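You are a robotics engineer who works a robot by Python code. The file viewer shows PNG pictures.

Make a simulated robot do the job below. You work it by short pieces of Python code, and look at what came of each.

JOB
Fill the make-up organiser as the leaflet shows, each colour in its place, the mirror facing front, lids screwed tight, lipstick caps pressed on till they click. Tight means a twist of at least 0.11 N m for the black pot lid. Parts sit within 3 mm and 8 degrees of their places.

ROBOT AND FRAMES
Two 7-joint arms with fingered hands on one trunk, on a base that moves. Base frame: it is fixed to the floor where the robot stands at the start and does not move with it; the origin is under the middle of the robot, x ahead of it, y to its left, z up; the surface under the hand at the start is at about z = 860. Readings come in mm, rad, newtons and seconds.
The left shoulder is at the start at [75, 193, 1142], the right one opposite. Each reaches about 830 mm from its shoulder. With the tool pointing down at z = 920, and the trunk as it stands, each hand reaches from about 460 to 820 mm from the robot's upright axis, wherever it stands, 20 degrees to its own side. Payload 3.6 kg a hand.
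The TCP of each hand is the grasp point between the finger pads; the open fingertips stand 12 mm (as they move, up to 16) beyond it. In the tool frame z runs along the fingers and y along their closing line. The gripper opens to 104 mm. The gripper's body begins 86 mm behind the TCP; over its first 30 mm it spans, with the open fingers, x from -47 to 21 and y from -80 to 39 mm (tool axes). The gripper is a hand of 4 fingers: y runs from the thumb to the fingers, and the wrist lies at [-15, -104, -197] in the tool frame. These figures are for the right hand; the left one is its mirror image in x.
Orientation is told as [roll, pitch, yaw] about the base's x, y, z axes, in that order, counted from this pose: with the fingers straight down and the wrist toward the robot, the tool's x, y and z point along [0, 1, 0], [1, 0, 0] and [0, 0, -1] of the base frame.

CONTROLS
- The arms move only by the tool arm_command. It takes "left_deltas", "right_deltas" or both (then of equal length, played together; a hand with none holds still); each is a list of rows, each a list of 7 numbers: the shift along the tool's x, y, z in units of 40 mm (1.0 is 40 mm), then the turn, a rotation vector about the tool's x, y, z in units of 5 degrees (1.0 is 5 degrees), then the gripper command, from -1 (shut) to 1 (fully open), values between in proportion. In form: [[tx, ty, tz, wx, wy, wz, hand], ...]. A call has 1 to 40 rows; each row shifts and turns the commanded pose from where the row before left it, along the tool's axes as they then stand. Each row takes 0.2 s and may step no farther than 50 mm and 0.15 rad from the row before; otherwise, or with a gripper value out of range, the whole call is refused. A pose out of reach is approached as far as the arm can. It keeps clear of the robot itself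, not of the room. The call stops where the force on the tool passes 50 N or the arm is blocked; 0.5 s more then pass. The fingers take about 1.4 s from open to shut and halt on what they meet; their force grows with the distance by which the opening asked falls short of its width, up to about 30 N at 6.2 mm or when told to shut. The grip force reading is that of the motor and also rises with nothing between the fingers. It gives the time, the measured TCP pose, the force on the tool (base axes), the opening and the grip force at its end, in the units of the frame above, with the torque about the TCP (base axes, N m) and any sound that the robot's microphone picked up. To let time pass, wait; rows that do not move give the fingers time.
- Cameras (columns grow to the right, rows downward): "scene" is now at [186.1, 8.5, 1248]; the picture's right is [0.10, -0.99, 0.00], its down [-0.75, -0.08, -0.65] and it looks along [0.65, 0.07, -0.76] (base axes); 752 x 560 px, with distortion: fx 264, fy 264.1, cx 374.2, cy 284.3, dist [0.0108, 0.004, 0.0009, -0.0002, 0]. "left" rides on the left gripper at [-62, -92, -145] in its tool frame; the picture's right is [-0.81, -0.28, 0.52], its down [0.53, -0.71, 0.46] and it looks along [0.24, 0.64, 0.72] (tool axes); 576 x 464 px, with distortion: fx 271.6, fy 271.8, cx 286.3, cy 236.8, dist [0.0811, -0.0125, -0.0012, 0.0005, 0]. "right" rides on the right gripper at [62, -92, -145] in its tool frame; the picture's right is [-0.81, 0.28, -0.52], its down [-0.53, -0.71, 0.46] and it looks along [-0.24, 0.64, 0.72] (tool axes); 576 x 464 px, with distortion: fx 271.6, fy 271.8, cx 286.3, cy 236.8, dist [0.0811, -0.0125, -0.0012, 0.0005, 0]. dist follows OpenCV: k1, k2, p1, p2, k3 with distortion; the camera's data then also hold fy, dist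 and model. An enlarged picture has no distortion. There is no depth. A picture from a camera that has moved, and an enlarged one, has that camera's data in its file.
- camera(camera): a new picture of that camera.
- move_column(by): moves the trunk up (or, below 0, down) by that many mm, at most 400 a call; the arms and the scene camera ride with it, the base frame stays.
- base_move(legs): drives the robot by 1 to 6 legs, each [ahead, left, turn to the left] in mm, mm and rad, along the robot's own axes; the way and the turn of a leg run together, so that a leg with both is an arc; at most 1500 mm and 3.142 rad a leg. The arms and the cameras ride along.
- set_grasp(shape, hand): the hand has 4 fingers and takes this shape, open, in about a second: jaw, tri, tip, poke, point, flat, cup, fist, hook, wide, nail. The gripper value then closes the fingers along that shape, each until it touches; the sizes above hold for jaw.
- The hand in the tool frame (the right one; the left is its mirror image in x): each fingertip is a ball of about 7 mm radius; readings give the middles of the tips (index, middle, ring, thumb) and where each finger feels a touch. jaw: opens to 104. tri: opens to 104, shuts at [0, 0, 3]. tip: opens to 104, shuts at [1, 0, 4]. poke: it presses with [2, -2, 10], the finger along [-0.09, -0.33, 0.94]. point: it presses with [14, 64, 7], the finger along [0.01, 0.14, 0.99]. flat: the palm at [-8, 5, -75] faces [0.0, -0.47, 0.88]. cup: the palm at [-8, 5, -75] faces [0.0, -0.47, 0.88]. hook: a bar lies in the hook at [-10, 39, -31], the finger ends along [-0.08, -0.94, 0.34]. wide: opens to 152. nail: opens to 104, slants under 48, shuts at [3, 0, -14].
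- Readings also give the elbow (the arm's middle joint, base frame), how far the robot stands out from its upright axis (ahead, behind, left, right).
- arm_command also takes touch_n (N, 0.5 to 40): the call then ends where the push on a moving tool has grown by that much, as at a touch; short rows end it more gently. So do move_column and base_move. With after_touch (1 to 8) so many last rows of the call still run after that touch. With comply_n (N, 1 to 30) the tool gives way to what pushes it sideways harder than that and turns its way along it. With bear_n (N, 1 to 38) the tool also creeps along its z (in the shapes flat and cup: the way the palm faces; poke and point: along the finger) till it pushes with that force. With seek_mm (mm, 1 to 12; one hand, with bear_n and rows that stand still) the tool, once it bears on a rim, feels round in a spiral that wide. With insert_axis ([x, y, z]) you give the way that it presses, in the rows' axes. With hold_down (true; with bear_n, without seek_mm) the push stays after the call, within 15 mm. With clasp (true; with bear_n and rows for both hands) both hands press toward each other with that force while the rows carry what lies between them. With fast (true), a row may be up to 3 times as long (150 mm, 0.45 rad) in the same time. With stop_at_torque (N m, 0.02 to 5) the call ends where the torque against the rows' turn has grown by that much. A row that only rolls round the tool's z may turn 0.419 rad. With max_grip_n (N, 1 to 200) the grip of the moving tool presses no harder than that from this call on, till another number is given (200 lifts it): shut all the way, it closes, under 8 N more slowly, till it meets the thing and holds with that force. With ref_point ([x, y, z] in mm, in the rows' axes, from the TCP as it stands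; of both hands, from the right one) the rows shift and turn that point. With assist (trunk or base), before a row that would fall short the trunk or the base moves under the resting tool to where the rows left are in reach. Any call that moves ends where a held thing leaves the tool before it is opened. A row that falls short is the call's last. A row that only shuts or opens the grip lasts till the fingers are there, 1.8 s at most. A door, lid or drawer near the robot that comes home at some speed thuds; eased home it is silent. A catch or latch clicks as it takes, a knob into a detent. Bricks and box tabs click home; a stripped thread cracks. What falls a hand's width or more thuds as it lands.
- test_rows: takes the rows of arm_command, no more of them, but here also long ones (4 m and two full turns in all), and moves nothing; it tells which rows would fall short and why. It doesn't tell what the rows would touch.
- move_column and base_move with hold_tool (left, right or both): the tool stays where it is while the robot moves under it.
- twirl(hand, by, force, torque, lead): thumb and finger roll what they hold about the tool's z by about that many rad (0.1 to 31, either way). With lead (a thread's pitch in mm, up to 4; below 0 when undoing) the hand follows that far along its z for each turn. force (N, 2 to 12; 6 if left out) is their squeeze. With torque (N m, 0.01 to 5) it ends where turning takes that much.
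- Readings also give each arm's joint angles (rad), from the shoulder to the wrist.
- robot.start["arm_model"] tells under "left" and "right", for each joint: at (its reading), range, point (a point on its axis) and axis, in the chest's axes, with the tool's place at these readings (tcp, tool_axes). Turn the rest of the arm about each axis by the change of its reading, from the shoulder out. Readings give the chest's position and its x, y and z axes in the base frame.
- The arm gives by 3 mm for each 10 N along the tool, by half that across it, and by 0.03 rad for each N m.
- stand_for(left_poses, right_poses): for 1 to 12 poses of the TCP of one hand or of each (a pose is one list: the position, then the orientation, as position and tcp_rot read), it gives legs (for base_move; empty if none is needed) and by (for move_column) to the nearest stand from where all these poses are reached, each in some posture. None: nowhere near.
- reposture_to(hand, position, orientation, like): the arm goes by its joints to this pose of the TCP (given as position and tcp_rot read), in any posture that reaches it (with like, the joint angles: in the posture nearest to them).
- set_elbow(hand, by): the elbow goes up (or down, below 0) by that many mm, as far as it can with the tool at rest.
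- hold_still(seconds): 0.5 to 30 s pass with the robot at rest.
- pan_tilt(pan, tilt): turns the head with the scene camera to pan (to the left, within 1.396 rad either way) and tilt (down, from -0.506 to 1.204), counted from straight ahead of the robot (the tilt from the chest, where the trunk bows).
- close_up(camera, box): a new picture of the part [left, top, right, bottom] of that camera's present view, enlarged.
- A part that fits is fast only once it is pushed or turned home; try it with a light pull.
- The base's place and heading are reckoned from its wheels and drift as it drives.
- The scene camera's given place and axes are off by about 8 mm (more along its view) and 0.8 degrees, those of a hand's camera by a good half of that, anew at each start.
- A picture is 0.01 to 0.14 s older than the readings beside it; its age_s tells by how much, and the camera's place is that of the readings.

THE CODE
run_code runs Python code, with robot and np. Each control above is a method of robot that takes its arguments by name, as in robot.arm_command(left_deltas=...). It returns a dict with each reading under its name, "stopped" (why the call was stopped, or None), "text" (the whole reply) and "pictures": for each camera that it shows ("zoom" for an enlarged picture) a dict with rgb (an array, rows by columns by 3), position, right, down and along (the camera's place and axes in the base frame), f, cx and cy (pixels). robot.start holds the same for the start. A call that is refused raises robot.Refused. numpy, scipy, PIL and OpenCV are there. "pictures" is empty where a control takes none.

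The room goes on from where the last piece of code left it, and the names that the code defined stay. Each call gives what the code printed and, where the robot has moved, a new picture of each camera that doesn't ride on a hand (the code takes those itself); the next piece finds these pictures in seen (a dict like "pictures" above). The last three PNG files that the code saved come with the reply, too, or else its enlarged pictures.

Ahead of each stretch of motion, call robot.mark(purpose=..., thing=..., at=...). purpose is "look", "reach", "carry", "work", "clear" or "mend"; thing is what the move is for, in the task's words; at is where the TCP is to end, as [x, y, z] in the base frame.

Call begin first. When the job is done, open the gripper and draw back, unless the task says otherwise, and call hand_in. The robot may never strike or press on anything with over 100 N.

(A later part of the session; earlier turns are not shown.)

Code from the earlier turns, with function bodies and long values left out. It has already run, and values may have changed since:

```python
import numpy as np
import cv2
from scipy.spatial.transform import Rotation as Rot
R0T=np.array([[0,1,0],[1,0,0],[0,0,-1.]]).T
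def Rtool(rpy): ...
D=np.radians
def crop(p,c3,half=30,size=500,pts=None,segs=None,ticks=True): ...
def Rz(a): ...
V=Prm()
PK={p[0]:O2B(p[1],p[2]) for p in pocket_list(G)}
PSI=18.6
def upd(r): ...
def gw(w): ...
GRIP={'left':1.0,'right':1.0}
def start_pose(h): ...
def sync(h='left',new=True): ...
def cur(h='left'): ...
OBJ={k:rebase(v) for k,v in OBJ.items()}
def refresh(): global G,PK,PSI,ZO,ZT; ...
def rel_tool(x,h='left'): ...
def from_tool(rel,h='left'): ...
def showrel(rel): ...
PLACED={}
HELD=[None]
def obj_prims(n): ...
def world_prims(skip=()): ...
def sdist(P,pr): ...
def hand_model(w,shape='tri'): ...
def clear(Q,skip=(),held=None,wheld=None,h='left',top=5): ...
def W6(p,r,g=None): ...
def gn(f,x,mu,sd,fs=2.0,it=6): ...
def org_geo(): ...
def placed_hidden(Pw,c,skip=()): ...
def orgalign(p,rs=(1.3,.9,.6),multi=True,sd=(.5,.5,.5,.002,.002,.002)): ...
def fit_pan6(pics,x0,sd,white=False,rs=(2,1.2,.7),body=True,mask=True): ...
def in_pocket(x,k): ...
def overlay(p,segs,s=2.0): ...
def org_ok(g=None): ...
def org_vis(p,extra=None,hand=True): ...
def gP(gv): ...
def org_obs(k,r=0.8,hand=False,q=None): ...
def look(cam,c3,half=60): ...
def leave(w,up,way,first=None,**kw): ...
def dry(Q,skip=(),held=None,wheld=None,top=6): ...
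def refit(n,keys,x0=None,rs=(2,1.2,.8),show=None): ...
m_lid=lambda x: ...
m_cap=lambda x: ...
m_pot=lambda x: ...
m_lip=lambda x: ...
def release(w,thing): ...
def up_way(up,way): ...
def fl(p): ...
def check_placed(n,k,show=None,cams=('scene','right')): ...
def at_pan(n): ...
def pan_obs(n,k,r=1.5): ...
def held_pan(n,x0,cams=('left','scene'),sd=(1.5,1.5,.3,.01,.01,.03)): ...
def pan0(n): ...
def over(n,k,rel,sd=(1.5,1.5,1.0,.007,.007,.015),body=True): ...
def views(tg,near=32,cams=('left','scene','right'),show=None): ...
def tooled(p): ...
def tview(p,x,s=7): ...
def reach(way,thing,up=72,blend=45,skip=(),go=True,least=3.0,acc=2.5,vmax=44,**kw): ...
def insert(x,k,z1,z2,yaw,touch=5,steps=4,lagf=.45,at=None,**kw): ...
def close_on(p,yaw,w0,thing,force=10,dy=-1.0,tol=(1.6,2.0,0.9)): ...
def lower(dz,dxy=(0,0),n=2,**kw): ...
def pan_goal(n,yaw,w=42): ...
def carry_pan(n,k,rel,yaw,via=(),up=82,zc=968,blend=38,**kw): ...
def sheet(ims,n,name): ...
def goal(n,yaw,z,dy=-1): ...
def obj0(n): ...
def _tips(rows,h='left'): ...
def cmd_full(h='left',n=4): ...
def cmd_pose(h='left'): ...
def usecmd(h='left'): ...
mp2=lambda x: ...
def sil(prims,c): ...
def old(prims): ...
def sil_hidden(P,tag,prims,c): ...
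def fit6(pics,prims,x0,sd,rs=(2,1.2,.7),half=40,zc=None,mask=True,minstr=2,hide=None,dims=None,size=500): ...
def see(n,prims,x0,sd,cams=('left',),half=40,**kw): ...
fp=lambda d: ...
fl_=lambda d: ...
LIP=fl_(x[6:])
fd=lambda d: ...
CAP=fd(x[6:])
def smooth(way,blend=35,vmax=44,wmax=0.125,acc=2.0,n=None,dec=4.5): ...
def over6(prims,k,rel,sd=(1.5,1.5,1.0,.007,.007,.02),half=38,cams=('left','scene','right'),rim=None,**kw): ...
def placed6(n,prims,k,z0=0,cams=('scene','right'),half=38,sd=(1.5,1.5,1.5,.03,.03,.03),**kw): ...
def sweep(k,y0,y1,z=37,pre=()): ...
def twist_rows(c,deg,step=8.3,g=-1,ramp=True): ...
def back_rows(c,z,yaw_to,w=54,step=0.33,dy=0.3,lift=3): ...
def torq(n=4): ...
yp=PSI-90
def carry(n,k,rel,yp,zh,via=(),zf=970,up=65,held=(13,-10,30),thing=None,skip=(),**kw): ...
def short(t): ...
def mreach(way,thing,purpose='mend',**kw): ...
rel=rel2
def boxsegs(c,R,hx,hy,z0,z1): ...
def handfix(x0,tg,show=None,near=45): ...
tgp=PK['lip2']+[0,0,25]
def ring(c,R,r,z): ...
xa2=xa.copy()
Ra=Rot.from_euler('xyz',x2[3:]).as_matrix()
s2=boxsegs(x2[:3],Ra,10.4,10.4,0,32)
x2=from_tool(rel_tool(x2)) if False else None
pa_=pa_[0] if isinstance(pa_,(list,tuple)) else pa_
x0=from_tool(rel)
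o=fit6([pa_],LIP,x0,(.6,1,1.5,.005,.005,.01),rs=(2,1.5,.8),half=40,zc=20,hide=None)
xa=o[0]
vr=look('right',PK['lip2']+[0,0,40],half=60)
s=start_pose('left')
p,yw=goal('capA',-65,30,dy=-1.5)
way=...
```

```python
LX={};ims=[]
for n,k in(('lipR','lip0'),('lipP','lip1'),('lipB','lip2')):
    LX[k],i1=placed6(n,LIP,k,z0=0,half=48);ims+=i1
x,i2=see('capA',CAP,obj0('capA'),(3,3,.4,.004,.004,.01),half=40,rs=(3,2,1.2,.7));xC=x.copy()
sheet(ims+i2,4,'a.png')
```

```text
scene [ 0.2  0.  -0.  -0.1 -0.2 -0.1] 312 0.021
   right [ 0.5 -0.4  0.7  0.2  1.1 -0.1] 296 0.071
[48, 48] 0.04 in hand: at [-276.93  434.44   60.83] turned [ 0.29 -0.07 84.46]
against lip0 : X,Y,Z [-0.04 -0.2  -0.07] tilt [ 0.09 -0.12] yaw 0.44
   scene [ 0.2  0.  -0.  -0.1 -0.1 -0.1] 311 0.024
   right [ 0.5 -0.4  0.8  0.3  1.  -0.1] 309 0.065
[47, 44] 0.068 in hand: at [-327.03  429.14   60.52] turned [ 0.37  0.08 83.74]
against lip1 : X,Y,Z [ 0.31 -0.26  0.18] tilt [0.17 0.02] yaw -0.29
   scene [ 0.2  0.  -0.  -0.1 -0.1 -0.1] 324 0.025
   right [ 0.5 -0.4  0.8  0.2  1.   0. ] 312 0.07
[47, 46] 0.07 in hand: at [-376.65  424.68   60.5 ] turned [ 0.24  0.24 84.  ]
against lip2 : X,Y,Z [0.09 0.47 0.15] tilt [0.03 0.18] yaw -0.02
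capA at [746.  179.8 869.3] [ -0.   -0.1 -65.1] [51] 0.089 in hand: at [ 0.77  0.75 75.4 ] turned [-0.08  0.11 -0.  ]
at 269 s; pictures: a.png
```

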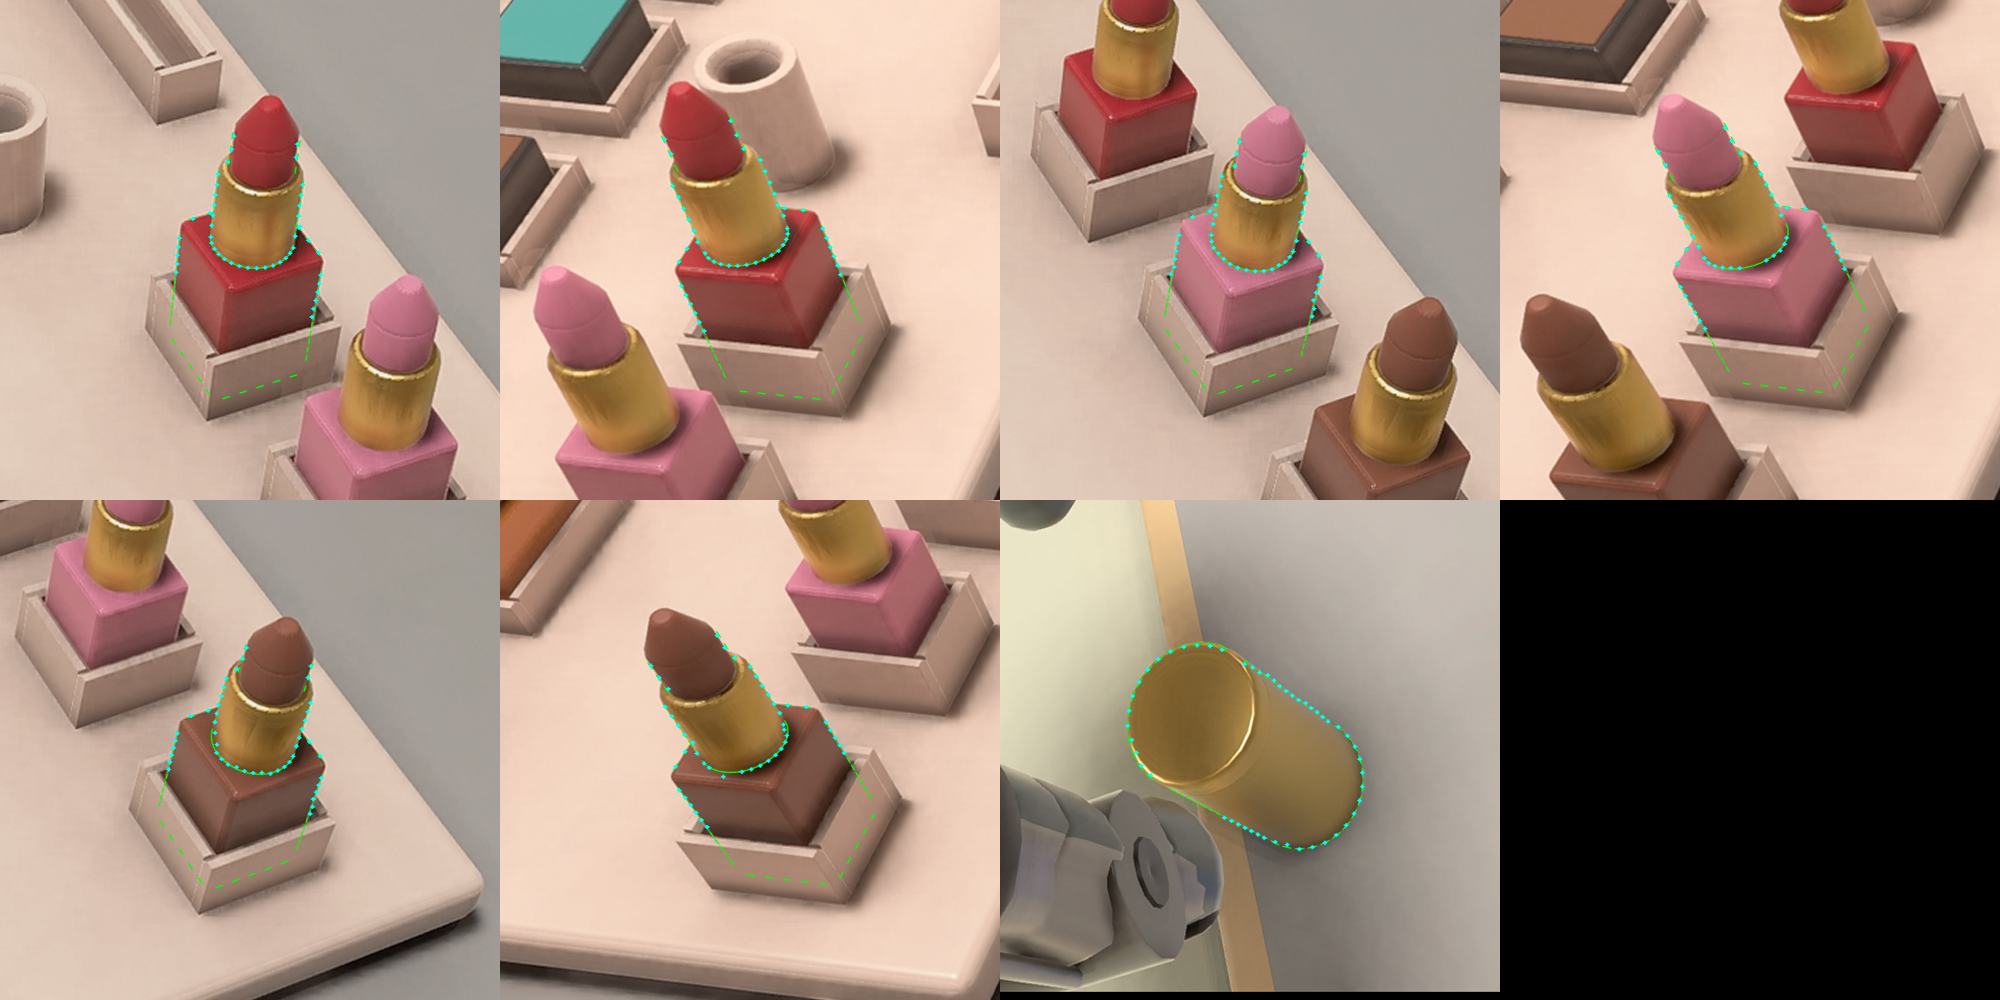

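```python
OBJ['capA']=[xC[0],xC[1]];p,yw=goal('capA',-67,27.5,dy=-1.5)
robot.mark(purpose='reach',thing='first gold cap',at=fl(p))
r=robot.set_grasp(shape='tri',hand='left');upd(r);GRIP['left']=1.0;sync()
r=reach([(p[0],p[1],925,yw,gw(60)),(p[0],p[1],p[2],yw,gw(44))],'first gold cap',up=0,blend=10,acc=2)
if r:
    x,ims=see('capA',CAP,xC,(2,2,.4,.004,.004,.01),half=40);xC=x.copy()
    r=close_on([xC[0],xC[1],np.clip(cur()[0][2],894.5,898)],yw,44,'first gold cap',force=15,dy=-1.5,tol=(1.3,1.6,0.8))
    HELD[:]=['capA']
    x,ims=see('capA',CAP,xC,(1.5,1.5,.5,.01,.01,.01),half=40);rel=rel_tool(x);sheet(ims,1,'a.png')
```

```text
5 rows ok [('capA', (9.0, 5, 'hand')), ('mat', (17.0, 5, 'hand')), ('leaflet', (58.0, 1, 'hand')), ('brushK', (60.8, 5, 'arm')), ('brushT', (92.1, 5, 'arm')), ('capB', (100.0, 5, 'hand')), ('mirror', (101.7, 5, 'arm')), ('holder', (125.2, 1, 'hand'))]
t 274.1 stop: None | left F [-0.2, -0.6, -0.5] T [0.01, 0.02, 0.0] w 44.6 gf 0.0 tips [[-9.4, 28.3, 4.7], [8.8, 29.4, 4.7], [25.7, -7.4, -56.2], [0.0, -32.0, 2.3]]
    true [746.1 176.1 897.4] [  0.04  -0.15 -66.93] off the aim by [-0.6 -2.4  0.5] [ 0.04 -0.15  0.07] rows 5 elbow [438.4, 210.7, 1122.2] q [1.948, 1.208, -1.517, 0.895, 2.225, -1.335, -1.422]
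capA at [746.9 177.8 869.4] [  0.1  -0.1 -65.1] [53] 0.081 in hand: at [ 1.39 -1.27 27.95] turned [0.04 0.03 1.8 ]
t 275.8 stop: None | left F [0.2, -0.4, -0.1] T [0.0, -0.02, -0.02] w 13.1 gf 10.6 tips [[-10.0, 9.9, 4.3], [9.4, 11.2, 3.2], [25.8, -5.9, -54.9], [-0.7, -19.7, 2.6]]
    {'left_touch': [[-5.8, 6.2, 3.5], [5.7, 4.5, 4.1], None, [-0.2, -13.8, 3.6]]}
    true [746.8 178.2 897.8] [ -0.02  -0.14 -66.9 ] off the aim by [-0.6  1.8  0.4] [-0.02 -0.14  0.1 ] rows 2 elbow [441.1, 209.8, 1124.5] q [1.948, 1.199, -1.515, 0.878, 2.225, -1.342, -1.428]
capA at [745.8 180.9 869.5] [  1.    0.8 -65.1] [33] 0.196 in hand: at [ 0.09 -2.96 28.33] turned [1.06 0.95 1.77]
at 276 s; pictures: scene, a.png
```

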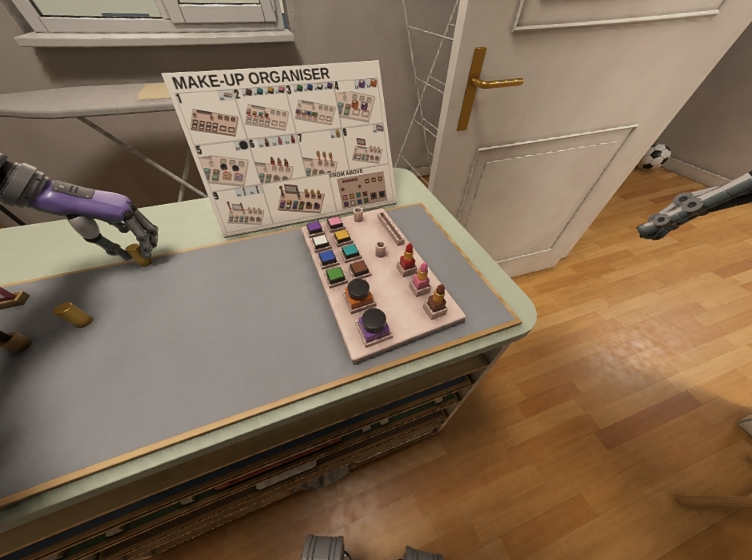

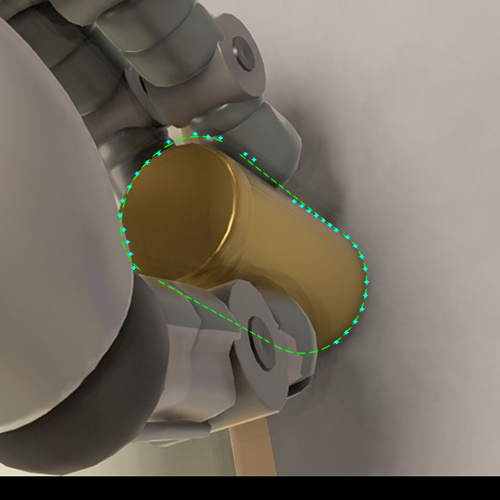

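```python
def upright_rel(p): 
    c,e=cur();Rt=Rtool([0,0,0]);return (R0T.T.copy(),np.array(p,float))
print(rel[0].round(2),R0T)
rel=upright_rel([0.1,-3.8,28.3])
r=carry('capA','lip0',rel,yp,74,via=[(715,-60,1000,-69)],zf=1008,up=55,held=(12,-13,28),thing='first gold cap')
if r and not r['stopped']:
    x,ims=over6(CAP,'lip0',rel,sd=(2,2,1.0,.025,.025,.001),half=45,rs=(3,2,1.2,.7));sheet(ims,3,'a.png')
```

```text
[[ 0.03  1.   -0.02]
 [ 1.   -0.03  0.02]
 [ 0.02 -0.02 -1.  ]] [[ 0.  1.  0.]
 [ 1.  0.  0.]
 [ 0.  0. -1.]]
17 rows ok [('mat', (2.2, 1, 'hand')), ('lipR', (6.7, 17, 'hand')), ('lipP', (32.7, 17, 'hand')), ('lip0', (58.5, 17, 'hand')), ('brushK', (62.9, 1, 'arm')), ('lip1', (63.2, 17, 'hand')), ('b1', (66.8, 17, 'hand')), ('leaflet', (67.9, 3, 'hand'))]
t 279.6 stop: None | left F [1.1, 0.0, -1.0] T [-0.06, 0.0, 0.05] w 10.1 gf 10.8 tips [[-8.1, 10.2, 4.8], [8.7, 10.6, 2.8], [25.0, -3.9, -65.9], [0.0, -16.5, 3.7]]
    {'left_touch': [[-6.5, 6.3, 5.2], [6.7, 6.9, 3.7], None, [-0.2, -12.5, 2.9]]}
    true [ 678.6 -334.8  987.6] [ -0.03  -0.08 -71.06] off the aim by [ 1.1 -0.6 -0.1] [-0.03 -0.08  0.06] rows 17 elbow [555.2, 40.7, 1181.5] q [2.234, 0.534, -1.628, 1.674, 1.642, -0.929, 0.087]
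   left [ 0.7  0.  -0.7 -1.8  3.8 -1.5] (46, 40) 0.059
   scene [ 0.2 -0.  -0.1 -0.  -0.1 -0.1] 265 0.023
   right [ 0.4 -0.4  0.7  0.1  1.2  0.1] 186 0.077
[33, 36, 30] 0.139 in hand: at [ 1.04 -3.59 28.8 ] turned [3.2  2.12 0.  ]
against lip0 : X,Y,Z [-1.72  1.21 73.43] tilt [3.17 2.04] yaw 0.06
at 280 s; pictures: scene, a.png
```

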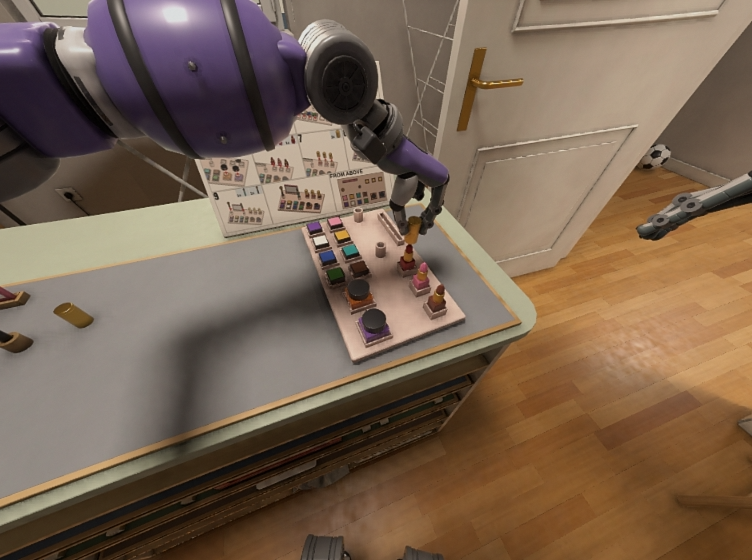

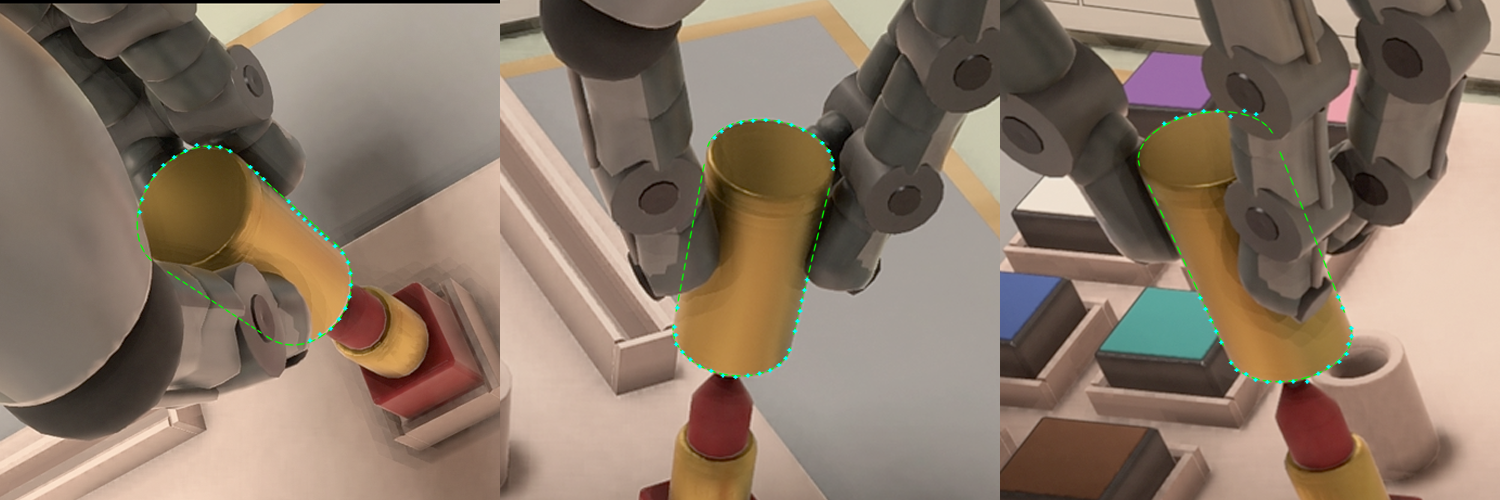

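```python
x,ims=over6(CAP,'lip0',rel_tool(x),sd=(1.5,1.5,1.0,.02,.02,.001),half=45,cams=('scene','right'))
robot.mark(purpose='carry',thing='gold cap onto the red lipstick',at=fl(PK['lip0']+[0,0,61]))
r,x2=insert(x,'lip0',71,31,yp,touch=5,steps=9,lagf=.4,comply_n=2,at=np.r_[LX['lip0'][:2],ZO])
print(r['text'][:200],[ (k,v) for k,v in r.items() if 'sound' in k or 'heard' in k])
x,ims=over6(CAP,'lip0',rel_tool(x2),sd=(1.5,1.5,2,.03,.03,.001),half=45,cams=('scene','right'),rs=(3,2,1.2,.7));sheet(ims,2,'a.png')
```

```text
scene [ 0.2 -0.  -0.1 -0.  -0.1 -0.1] 266 0.021
   right [ 0.4 -0.4  0.7  0.1  1.1  0.1] 186 0.077
[37, 30] 0.074 in hand: at [ 0.89 -3.59 28.73] turned [3.3  1.98 0.  ]
against lip0 : X,Y,Z [-1.57  1.2  73.5 ] tilt [3.27 1.89] yaw 0.06
t 281.9 stop: None | left F [-0.5, -0.3, 3.1] T [0.03, 0.05, -0.05] w 10.9 gf 11.4 tips [[-8.1, 10.2, 4.8], [8.7, 10.6, 2.8], [25.0, -3.9, -65.9], [0.4, -17.9, 3.4]]
    {'left_touch': [[-6.9, 5.5, 5.3], [6.0, 7.1, 4.4], None, [0.1, -12.2, 3.2]], 'heard': 'snap'}
    true [ 675.1 -333.7  944.6] [ -3.31  -1.92 -70.99] off the aim by [-3.2 -1.  -0.6] [-0.01  0.06  0.01] rows 9 elbow [555.1, 50.0, 1150.7] q [2.124, 0.564, -1.628, 1.674, 1.62, -0.846, 0.049]
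against lip0 : X,Y,Z [ 3.05 -0.08 30.42] tilt [-0.01  0.06] yaw 0.01
lag [ 1.1 -0.7 -0.2] -> [-1.7 -1.5 -0.3]
t: 281.9
left_position: [675.7, -332.4, 946.4]
left_tcp_rot: [-0.057, -0.035, -1.24]
left_wrist_force: [-0.5, -0.3, 3.1]
left_torque: [0.03, 0.05, -0.05]
left_grip_width: 10.9
left_grasp_force: 11.4
l [('heard', 'snap')]
   scene [ 0.2  0.  -0.1 -0.1 -0.1 -0. ] 189 0.034
   right [ 0.4 -0.4  0.7  0.2  1.1  0.2] 181 0.074
[35, 33] 0.089 in hand: at [ 3.5  -3.66 26.96] turned [2.89 2.15 0.01]
against lip0 : X,Y,Z [ 0.35 -0.21 32.05] tilt [-0.41  0.22] yaw 0.01
at 282 s; pictures: scene, a.png
```

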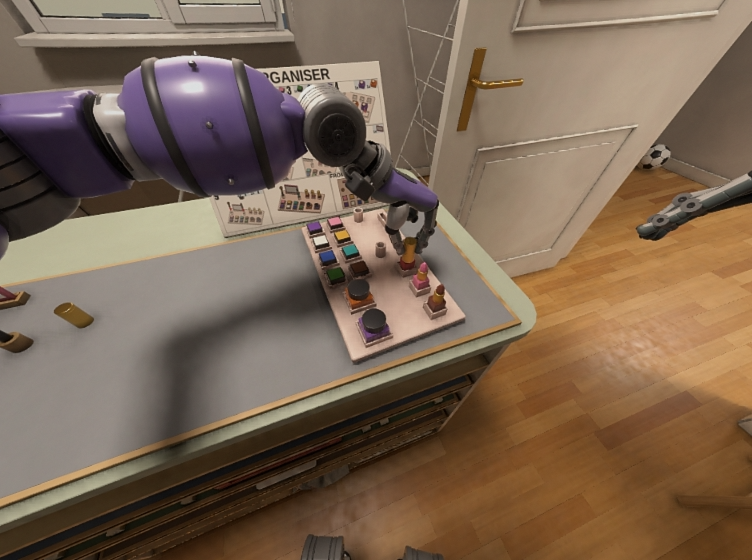

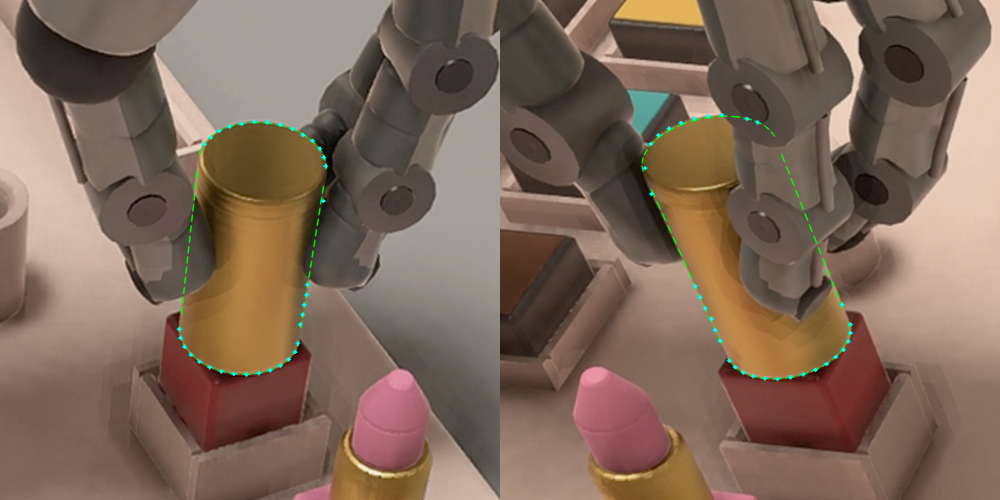

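```python
relC=rel_tool(x)
usecmd();robot.mark(purpose='work',thing='gold cap on the red lipstick (light pull to check the click)',at=fl(cur()[0]+[0,0,5]))
r=lower(-5,n=2,touch_n=3)
x,ims=over6(CAP,'lip0',rel_tool(np.r_[PK['lip0']+[0,0,36],0,0,D(PSI)]),sd=(1.5,1.5,2,.03,.03,.001),half=45,cams=('scene','right'),rs=(3,2,1.2,.7));sheet(ims,2,'a.png')
```

```text
t 282.7 stop: None | left F [-0.5, -0.2, 0.3] T [0.0, 0.03, 0.01] w 11.0 gf 10.6 tips [[-8.1, 10.2, 4.8], [8.7, 10.6, 2.8], [25.0, -3.9, -65.9], [0.2, -17.1, 3.7]]
    {'left_touch': [[-6.3, 6.1, 4.7], [6.7, 7.6, 4.1], None, [1.3, -12.3, 2.8]]}
    true [ 676.8 -331.   950.5] [ -3.31  -1.88 -70.99] off the aim by [-0.   1.2  0.6] [-0.06  0.01  0.07] rows 2 elbow [554.0, 49.3, 1148.9] q [2.129, 0.565, -1.621, 1.672, 1.627, -0.855, 0.045]
   scene [ 0.1  0.  -0.1 -0.1 -0.1  0. ] 193 0.034
   right [ 0.4 -0.4  0.6  0.1  1.1  0.3] 181 0.066
[32, 34] 0.102 in hand: at [ 2.11 -1.95 29.12] turned [ 1.51 -1.59 89.93]
against lip0 : X,Y,Z [-0.6  -0.45 35.85] tilt [-0.37  1.72] yaw 0.0
at 283 s; pictures: scene, a.png
```

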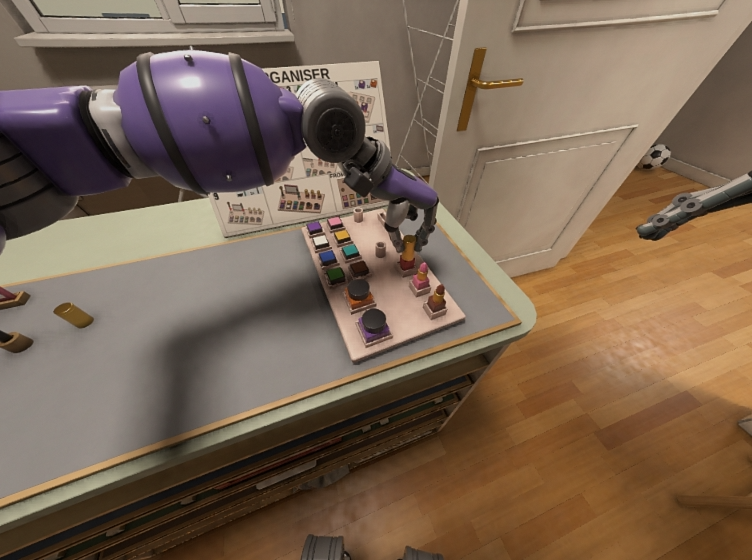

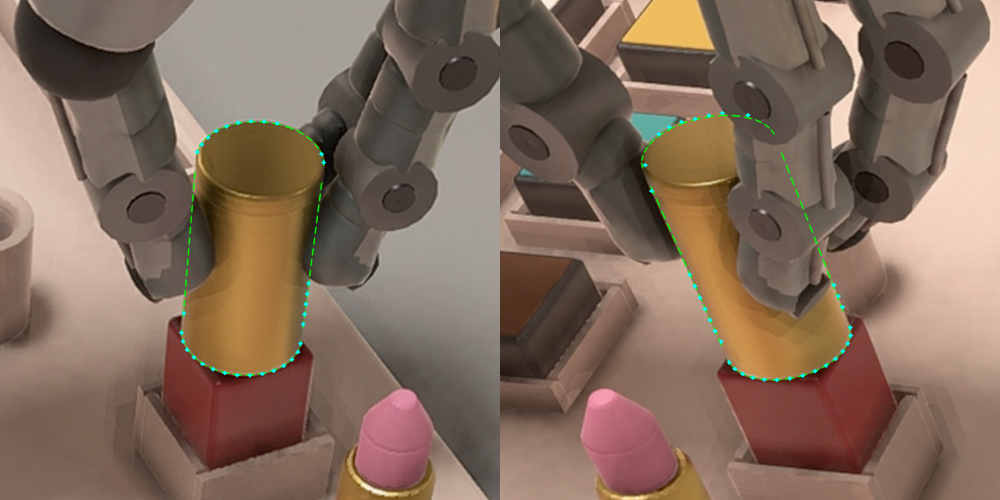

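```python
robot.mark(purpose='work',thing='capped red lipstick back onto the pocket floor',at=fl(cur()[0]-[0,0,4.5]))
r=lower(4.6,(0,0.4),n=2,touch_n=5,comply_n=2)
r=release(44,'gold cap on the red lipstick')
HELD[:]=[None];PLACED['capA']=[PK['lip0'][0],PK['lip0'][1],D(PSI),ZO+32]
for yw in (-10,5,20,35):
    p,_=goal('capB',yw,27.5,dy=-2.0)
    reach([(650,-60,1005,-40+yw/2),(p[0]+12,p[1]-22,985,yw,None,(0,0)),(p[0],p[1],935,yw),(p[0],p[1],p[2],yw)],'second gold cap',up=48,blend=40,acc=2,go=False)
```

```text
t 283.5 stop: None | left F [-0.4, 1.0, 0.1] T [-0.03, 0.03, -0.03] w 11.3 gf 10.3 tips [[-8.1, 10.2, 4.8], [8.7, 10.6, 2.8], [25.0, -3.9, -65.9], [0.2, -17.1, 3.7]]
    {'left_touch': [[-6.5, 6.2, 4.9], [6.6, 7.6, 3.5], None, [0.6, -12.6, 3.0]]}
    true [ 676.9 -332.3  945.5] [ -3.32  -1.87 -71.07] off the aim by [ 0.1 -0.9 -0.3] [-0.    0.01 -0.09] rows 2 elbow [553.9, 47.9, 1146.3] q [2.122, 0.564, -1.623, 1.672, 1.62, -0.85, 0.047]
t 285.1 stop: None | left F [-0.6, -0.9, -0.9] T [0.01, 0.0, 0.0] w 44.2 gf 0.1 tips [[-8.9, 29.2, 4.8], [8.8, 29.1, 3.2], [25.0, -6.7, -56.4], [0.7, -30.0, 2.8]]
    {'left_mean force': [0.13, 0.12, 0.19], 'right_mean force': [0.17, 0.03, 0.05]}
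    true [ 677.1 -332.4  945.4] [ -3.31  -1.87 -71.06] off the aim by [ 0.1 -0.1 -0.1] [0.01 0.   0.01] rows 1 elbow [553.9, 47.9, 1146.3] q [2.122, 0.564, -1.623, 1.67, 1.62, -0.85, 0.047]
19 rows ok [('capB', (8.1, 17, 'hand')), ('capA', (8.6, 1, 'hand')), ('brushK', (9.6, 19, 'hand')), ('lipR', (13.6, 1, 'hand')), ('mat', (17.0, 19, 'hand')), ('lip0', (37.7, 1, 'hand')), ('lipP', (37.9, 1, 'hand')), ('holder', (38.7, 19, 'hand'))]
NOT MOVED
19 rows ok [('capB', (8.3, 17, 'hand')), ('capA', (8.6, 1, 'hand')), ('lipR', (13.6, 1, 'hand')), ('mat', (17.0, 19, 'hand')), ('brushK', (17.1, 19, 'hand')), ('lip0', (37.7, 1, 'hand')), ('lipP', (37.9, 1, 'hand')), ('holder', (46.7, 19, 'hand'))]
NOT MOVED
20 rows ok [('capB', (8.4, 18, 'hand')), ('capA', (8.6, 1, 'hand')), ('lipR', (13.6, 1, 'hand')), ('mat', (17.0, 20, 'hand')), ('brushK', (21.5, 20, 'hand')), ('lip0', (37.7, 1, 'hand')), ('lipP', (37.9, 1, 'hand')), ('holder', (42.7, 20, 'hand'))]
NOT MOVED
21 rows ok [('capB', (8.5, 21, 'hand')), ('capA', (8.6, 1, 'hand')), ('lipR', (13.6, 1, 'hand')), ('mat', (17.0, 21, 'hand')), ('brushK', (21.6, 21, 'hand')), ('holder', (34.2, 21, 'hand')), ('lip0', (37.8, 1, 'hand')), ('lipP', (37.9, 1, 'hand'))]
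NOT MOVED
at 285 s; pictures: scene
```

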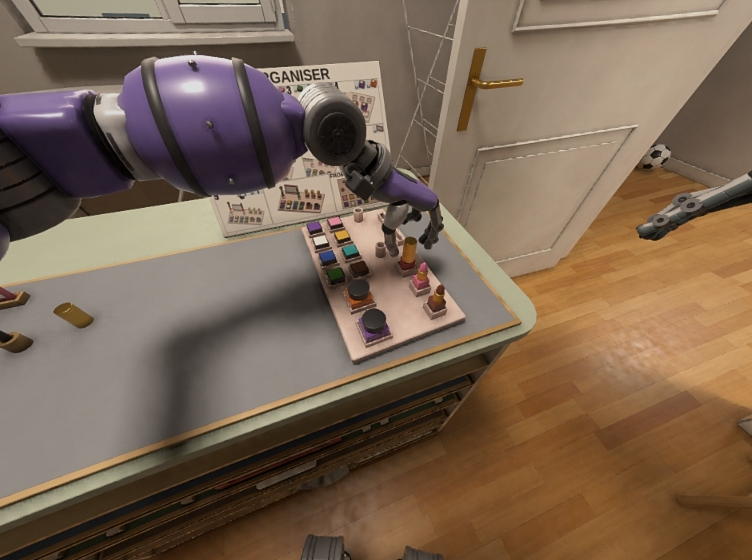

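```python
def pick_cap(n,yw,via,thing,up=48):
    p,_=goal(n,yw,27.5,dy=-2.2)
    r=reach(list(via)+[(p[0],p[1],935,yw,None,(0,0)),(p[0],p[1],p[2],yw)],thing,up=up,blend=40,acc=2)
    if not r: return None
    x,ims=see(n,CAP,obj0(n),(3,3,.4,.004,.004,.01),half=40,rs=(3,2,1.2,.7));xC=x.copy()
    r=close_on([xC[0],xC[1],np.clip(cur()[0][2],894.5,898)],yw,44,thing,force=12,dy=-2.2,tol=(1.3,1.8,0.8))
    HELD[:]=[n]
    x,i2=see(n,CAP,xC,(1.5,1.5,.5,.01,.01,.01),half=40);sheet(ims+i2,2,'a.png');return rel_tool(x)
yw=20;p,_=goal('capB',yw,27.5,dy=-2.0)
rel=pick_cap('capB',20,[(650,-60,1005,-30,None,(0,0)),(p[0]+10,p[1]-20,985,yw)],'second gold cap')
```

```text
20 rows ok [('capB', (8.3, 20, 'hand')), ('capA', (8.6, 1, 'hand')), ('lipR', (13.6, 1, 'hand')), ('mat', (17.0, 20, 'hand')), ('brushK', (21.5, 20, 'hand')), ('lip0', (37.7, 1, 'hand')), ('lipP', (37.9, 1, 'hand')), ('holder', (42.8, 20, 'hand'))]
t 289.5 stop: None | left F [0.2, -0.3, -0.1] T [-0.05, -0.01, 0.03] w 44.2 gf 0.1 tips [[-8.9, 29.2, 4.8], [8.8, 29.1, 3.2], [25.1, -7.0, -55.4], [0.7, -30.0, 2.8]]
    true [611.4 211.2 896.7] [-0.04 -0.02 20.04] off the aim by [ 0.5 -0.9 -0.2] [-0.04 -0.02  0.04] rows 20 elbow [228.8, 268.0, 1125.3] q [2.244, 1.916, -1.847, 2.112, 0.969, -1.025, 0.888]
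capB at [608.  211.6 869.4] [ 0.  -0.1 20. ] [47] 0.074 in hand: at [ 1.51 -3.11 27.25] turned [ 0.07 -0.05 -0.  ]
t 291.4 stop: None | left F [-0.9, -0.5, 1.1] T [-0.02, -0.05, 0.05] w 12.1 gf 7.6 tips [[-9.4, 14.7, 4.7], [9.7, 11.3, 4.0], [25.2, -7.1, -56.9], [0.0, -16.3, 3.1]]
    {'left_touch': [[-7.8, 10.0, 4.1], [3.9, 8.3, 4.5], None, [-1.6, -9.7, 3.6]]}
    true [611.7 213.4 898. ] [ 0.04 -0.22 19.97] off the aim by [1.7 1.1 1.3] [ 0.04 -0.22 -0.03] rows 2 elbow [230.3, 268.5, 1123.8] q [2.243, 1.922, -1.845, 2.108, 0.972, -1.021, 0.878]
capB at [610.3 210.7 870. ] [-0.3  0.3 20. ] [26] 0.147 in hand: at [-2.06 -2.34 27.97] turned [-0.35  0.54  0.07]
at 291 s; pictures: scene, a.png
```

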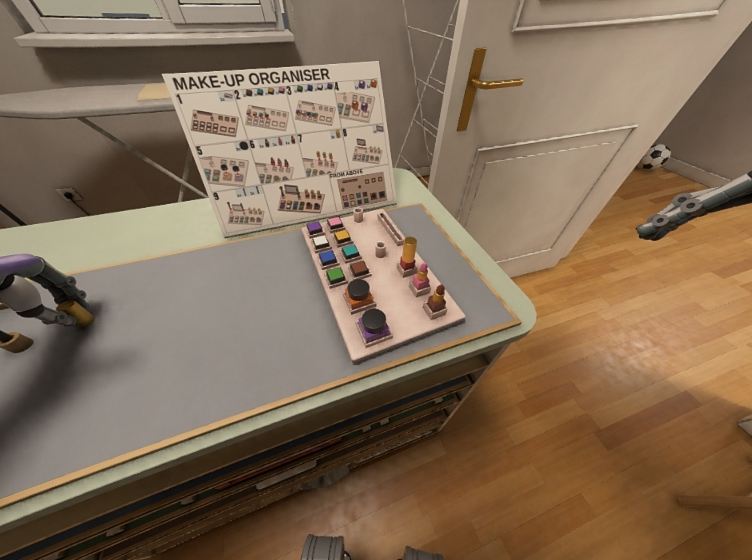

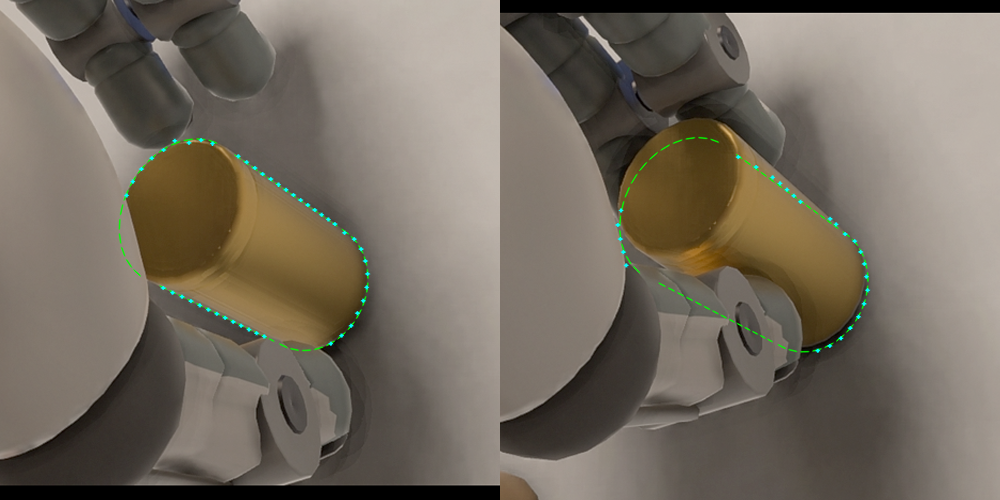

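```python
r=robot.hold_still(seconds=0.5);upd(r);sync();print({k[5:]:r[k] for k in r if k.startswith('left') and k[5:8] in('fin','gri','gra','tou','mea')})
x0=from_tool(rel)
x,ims=see('capB',CAP,x0,(1.5,1.5,.7,.08,.08,.001),half=40,rs=(4,3,2,1.2,.7),cams=('left','scene'));sheet(ims,2,'a.png')
```

```text
{'mean force': [-0.2, -0.19, -0.07], 'grip_width': 11.6, 'grasp_force': 9.2, 'fingertips': [[-9.5, 13.2, 3.6], [9.6, 10.9, 2.9], [24.8, -7.0, -62.3], [1.8, -15.6, 2.3]], 'touch': [[-8.6, 8.8, 4.5], [4.8, 7.8, 3.6], None, [-0.9, -9.7, 3.0]]}
capB at [610.6 212.3 869.3] [ 3.3  5.1 20. ] [32, 31] 0.195 in hand: at [-0.68 -1.49 28.73] turned [3.24 5.25 0.07]
at 292 s; pictures: scene, a.png
```

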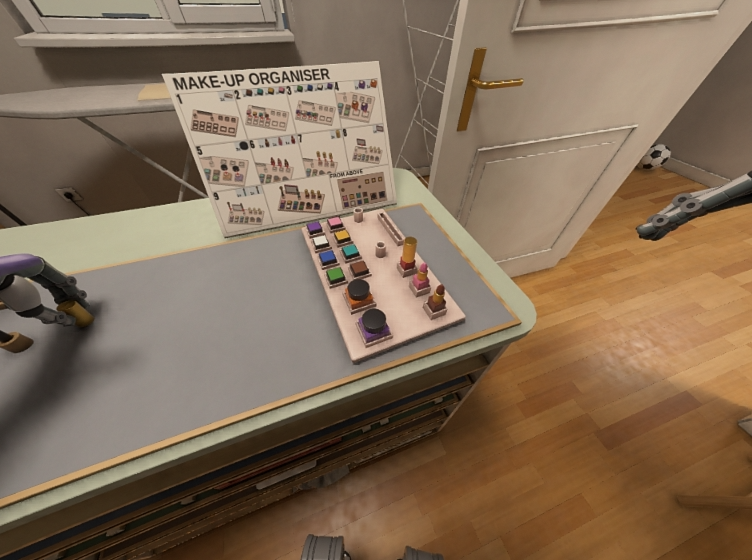

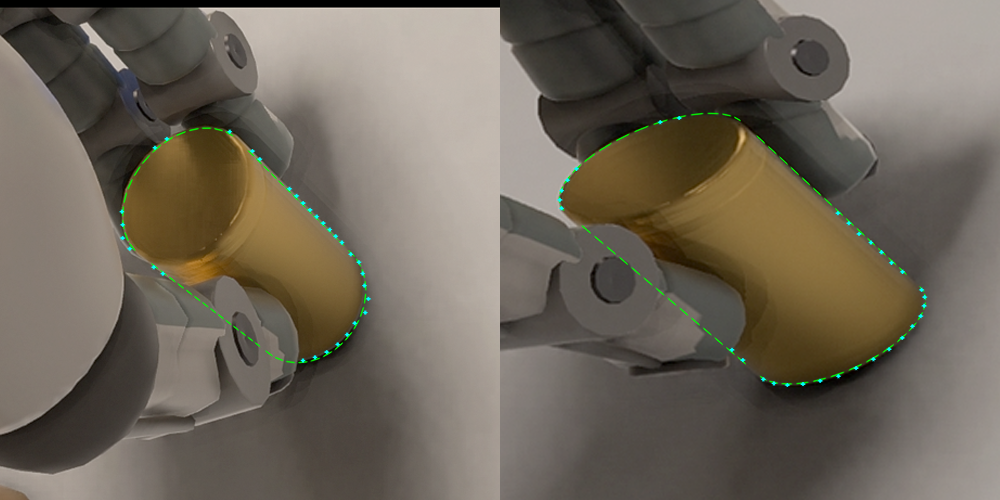

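```python
rel=rel_tool(x);s=start_pose('left')
r=carry('capB','lip1',rel,yp,74,via=[(s[0]+10,s[1]-25,985,18),(640,-60,1008,-30)],zf=1008,up=40,held=(12,-13,28),thing='second gold cap')
if r and not r['stopped']:
    x,ims=over6(CAP,'lip1',rel,sd=(2,2,1.0,.04,.04,.001),half=45,rs=(4,3,2,1.2,.7),cams=('scene','right'));sheet(ims,2,'a.png')
```

```text
20 rows ok [('mat', (1.9, 1, 'hand')), ('lipP', (7.3, 20, 'hand')), ('brushK', (21.6, 1, 'hand')), ('capA', (26.3, 19, 'hand')), ('lipR', (31.9, 20, 'hand')), ('lipB', (33.7, 20, 'hand')), ('holder', (42.9, 1, 'hand')), ('lip1', (57.7, 20, 'hand'))]
t 296.2 stop: None | left F [1.1, 0.9, -0.4] T [-0.01, 0.0, 0.0] w 13.9 gf 8.4 tips [[-9.1, 14.2, 3.9], [9.6, 8.8, 2.1], [25.7, -3.2, -65.9], [-0.2, -16.5, 3.5]]
    {'left_touch': [[-8.5, 9.9, 4.0], [3.9, 6.4, 2.4], None, [-1.4, -9.8, 3.2]]}
    true [ 627.5 -346.5  988.5] [ -3.13  -5.11 -71.06] off the aim by [-3.4 -1.5  0.5] [ 0.11  0.14 -0.18] rows 20 elbow [550.3, 60.4, 1167.3] q [2.197, 0.604, -1.59, 1.881, 1.532, -0.853, 0.272]
   scene [ 0.2  0.  -0.  -0.  -0.1 -0.1] 243 0.027
   right [ 0.4 -0.5  0.6 -0.   1.1  0.5] 183 0.08
[42, 43] 0.084 in hand: at [-1.64 -1.84 26.71] turned [ 5.39  1.76 -0.13]
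against lip1 : X,Y,Z [ 4.48 -0.24 76.51] tilt [ 2.27 -3.36] yaw -0.17
at 296 s; pictures: scene, a.png
```

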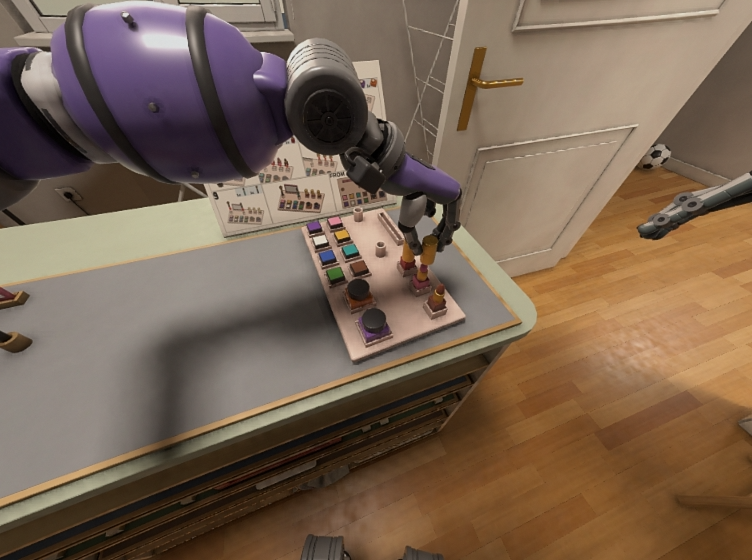

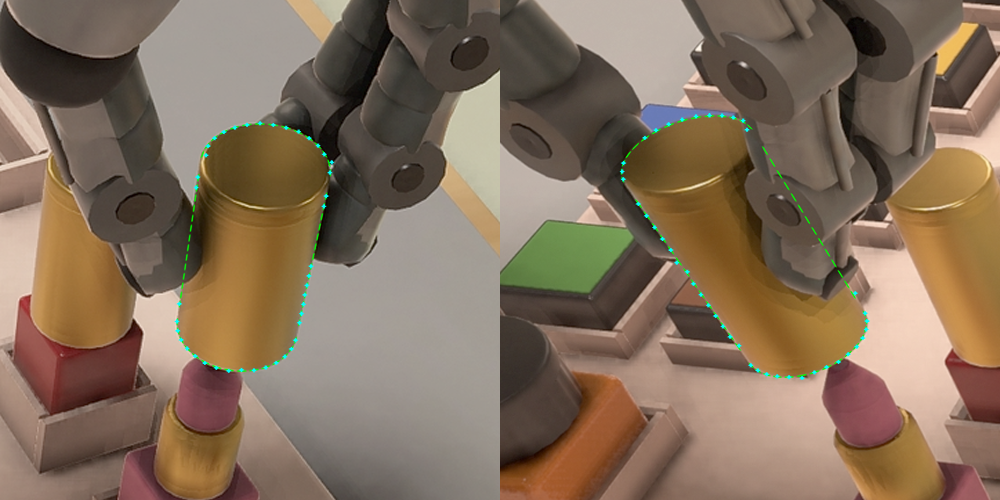

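```python
robot.mark(purpose='carry',thing='gold cap onto the pink lipstick',at=fl(PK['lip1']+[0,0,60]))
r,x2=insert(x,'lip1',73.5,31,yp,touch=5,steps=9,lagf=.4,comply_n=2,at=np.r_[LX['lip1'][:2],ZO])
print([ (k,v) for k,v in r.items() if 'sound' in k or 'heard' in k])
xg=x2.copy();xg[:2]=LX['lip1'][:2];xg[2]=max(xg[2],ZO+32)
x,ims=over6(CAP,'lip1',rel_tool(xg),sd=(1.5,1.5,2,.03,.03,.001),half=45,cams=('scene','right'),rs=(3,2,1.2,.7));sheet(ims,2,'a.png')
```

```text
t 298.4 stop: None | left F [0.9, 0.3, 3.2] T [-0.07, -0.04, -0.03] w 13.3 gf 12.1 tips [[-9.9, 15.1, 3.9], [9.6, 8.8, 2.1], [25.7, -3.2, -65.9], [1.3, -13.6, 1.8]]
    {'left_touch': [[-7.5, 11.2, 3.8], [4.9, 5.5, 6.0], None, [-1.3, -9.3, 2.4]], 'heard': 'snap'}
    true [ 633.7 -346.3  943.3] [ -5.62  -2.   -70.55] off the aim by [2.1 0.4 0.5] [-0.22 -0.26  0.27] rows 9 elbow [553.6, 49.3, 1146.0] q [2.117, 0.569, -1.618, 1.812, 1.529, -0.846, 0.234]
against lip1 : X,Y,Z [-0.25  0.14 31.5 ] tilt [-0.22 -0.26] yaw 0.26
lag [-3.2 -1.6  0.7] -> [ 0.5 -0.8  0.6]
[('heard', 'snap')]
   scene [ 0.2  0.1 -0.1 -0.1 -0.  -0.1] 194 0.032
   right [ 0.4 -0.5  0.7  0.   1.1  0.1] 175 0.066
[37, 41] 0.084 in hand: at [-3.19 -1.46 25.57] turned [5.37 3.15 0.01]
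against lip1 : X,Y,Z [ 1.18  0.49 32.8 ] tilt [-0.25  1.14] yaw 0.26
at 298 s; pictures: scene, a.png
```

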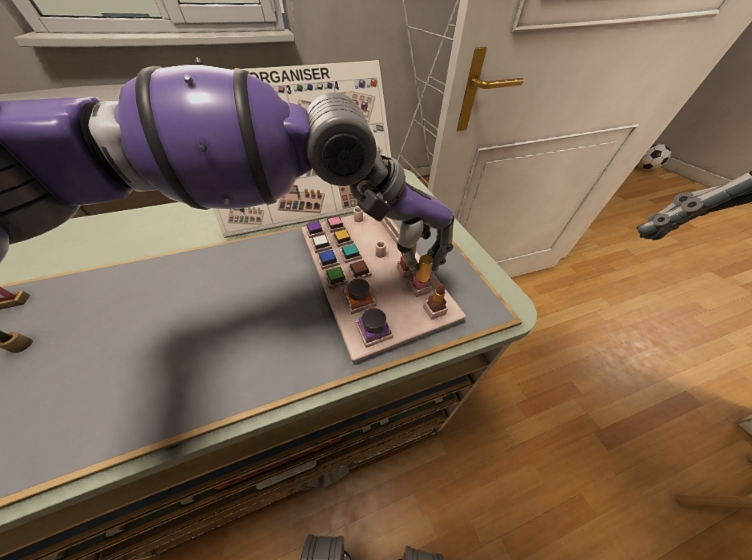

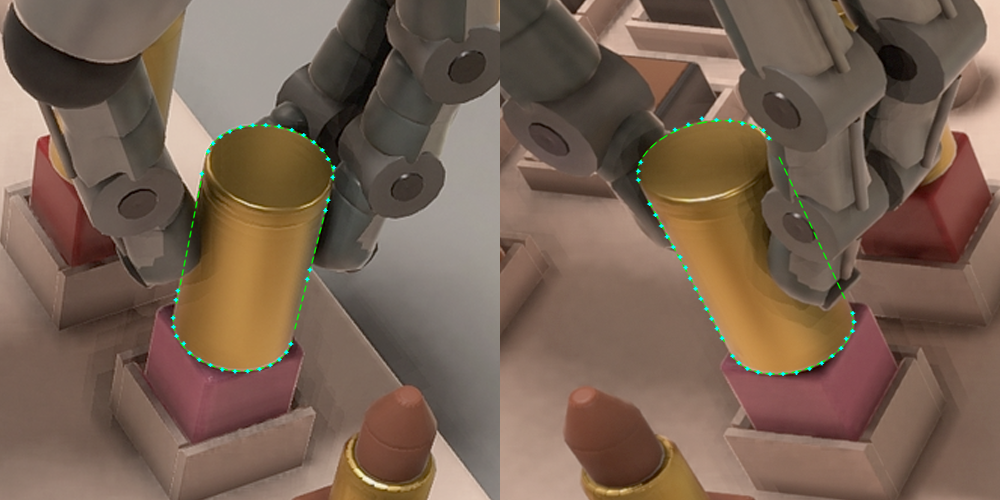

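```python
usecmd();robot.mark(purpose='work',thing='gold cap on the pink lipstick (press home, light pull)',at=fl(cur()[0]))
r=lower(1.8,(-0.6,0),n=1,touch_n=5)
x,i1=placed6('capB',CAP,'lip1',z0=32.3,half=45,sd=(1.5,1.5,2,.03,.03,.001));HELD[:]=['capB']
usecmd();r=lower(-6,n=2)
x,i2=placed6('capB',CAP,'lip1',z0=35.5,half=45,sd=(1.5,1.5,2,.03,.03,.001),rs=(3,2,1.2,.7));HELD[:]=['capB'];sheet(i1+i2,4,'a.png')
```

```text
t 298.9 stop: None | left F [0.5, 1.1, 5.7] T [-0.02, -0.04, -0.02] w 13.4 gf 11.5 tips [[-9.9, 15.1, 3.9], [9.6, 8.8, 2.1], [25.7, -3.2, -65.9], [1.3, -13.6, 1.8]]
    {'left_touch': [[-7.9, 10.9, 4.0], [5.5, 5.8, 5.6], None, [-1.1, -8.2, 3.0]]}
    true [ 634.4 -345.7  942.8] [ -5.53  -2.06 -70.64] off the aim by [ 0.6 -0.4  1.9] [-0.03 -0.19  0.01] rows 1 elbow [555.7, 50.5, 1144.4] q [2.114, 0.569, -1.618, 1.812, 1.525, -0.845, 0.232]
   scene [ 0.2  0.1 -0.1 -0.  -0.  -0.1] 193 0.032
   right [ 0.4 -0.5  0.8  0.   1.1  0.1] 173 0.069
[37, 42] 0.087 in hand: at [-3.8  -1.21 25.69] turned [ 3.13 -5.59 89.53]
against lip1 : X,Y,Z [ 0.88  0.52 32.23] tilt [ 1.02 -0.08] yaw -0.0
t 299.6 stop: None | left F [0.0, -0.8, 0.1] T [-0.01, -0.06, 0.02] w 13.3 gf 12.4 tips [[-9.9, 15.1, 3.9], [9.6, 8.8, 2.1], [25.7, -3.2, -65.9], [1.3, -13.6, 1.8]]
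    {'left_touch': [[-7.4, 10.9, 4.2], [4.9, 5.9, 6.2], None, [-0.6, -8.5, 3.3]]}
    true [ 633.1 -345.   946.1] [ -5.55  -1.88 -70.5 ] off the aim by [-0.7  0.2 -0.9] [-0.04 -0.01  0.16] rows 2 elbow [552.4, 53.4, 1143.7] q [2.119, 0.572, -1.613, 1.817, 1.532, -0.853, 0.234]
   scene [ 0.1  0.  -0.   0.  -0.  -0.1] 189 0.032
   right [ 0.4 -0.5  0.7  0.1  1.1  0.1] 171 0.07
[38, 42] 0.102 in hand: at [-2.89 -0.65 26.14] turned [ 2.51 -6.47 89.35]
against lip1 : X,Y,Z [ 1.04 -0.09 34.99] tilt [ 0.57 -0.94] yaw -0.0
at 300 s; pictures: scene, a.png
```

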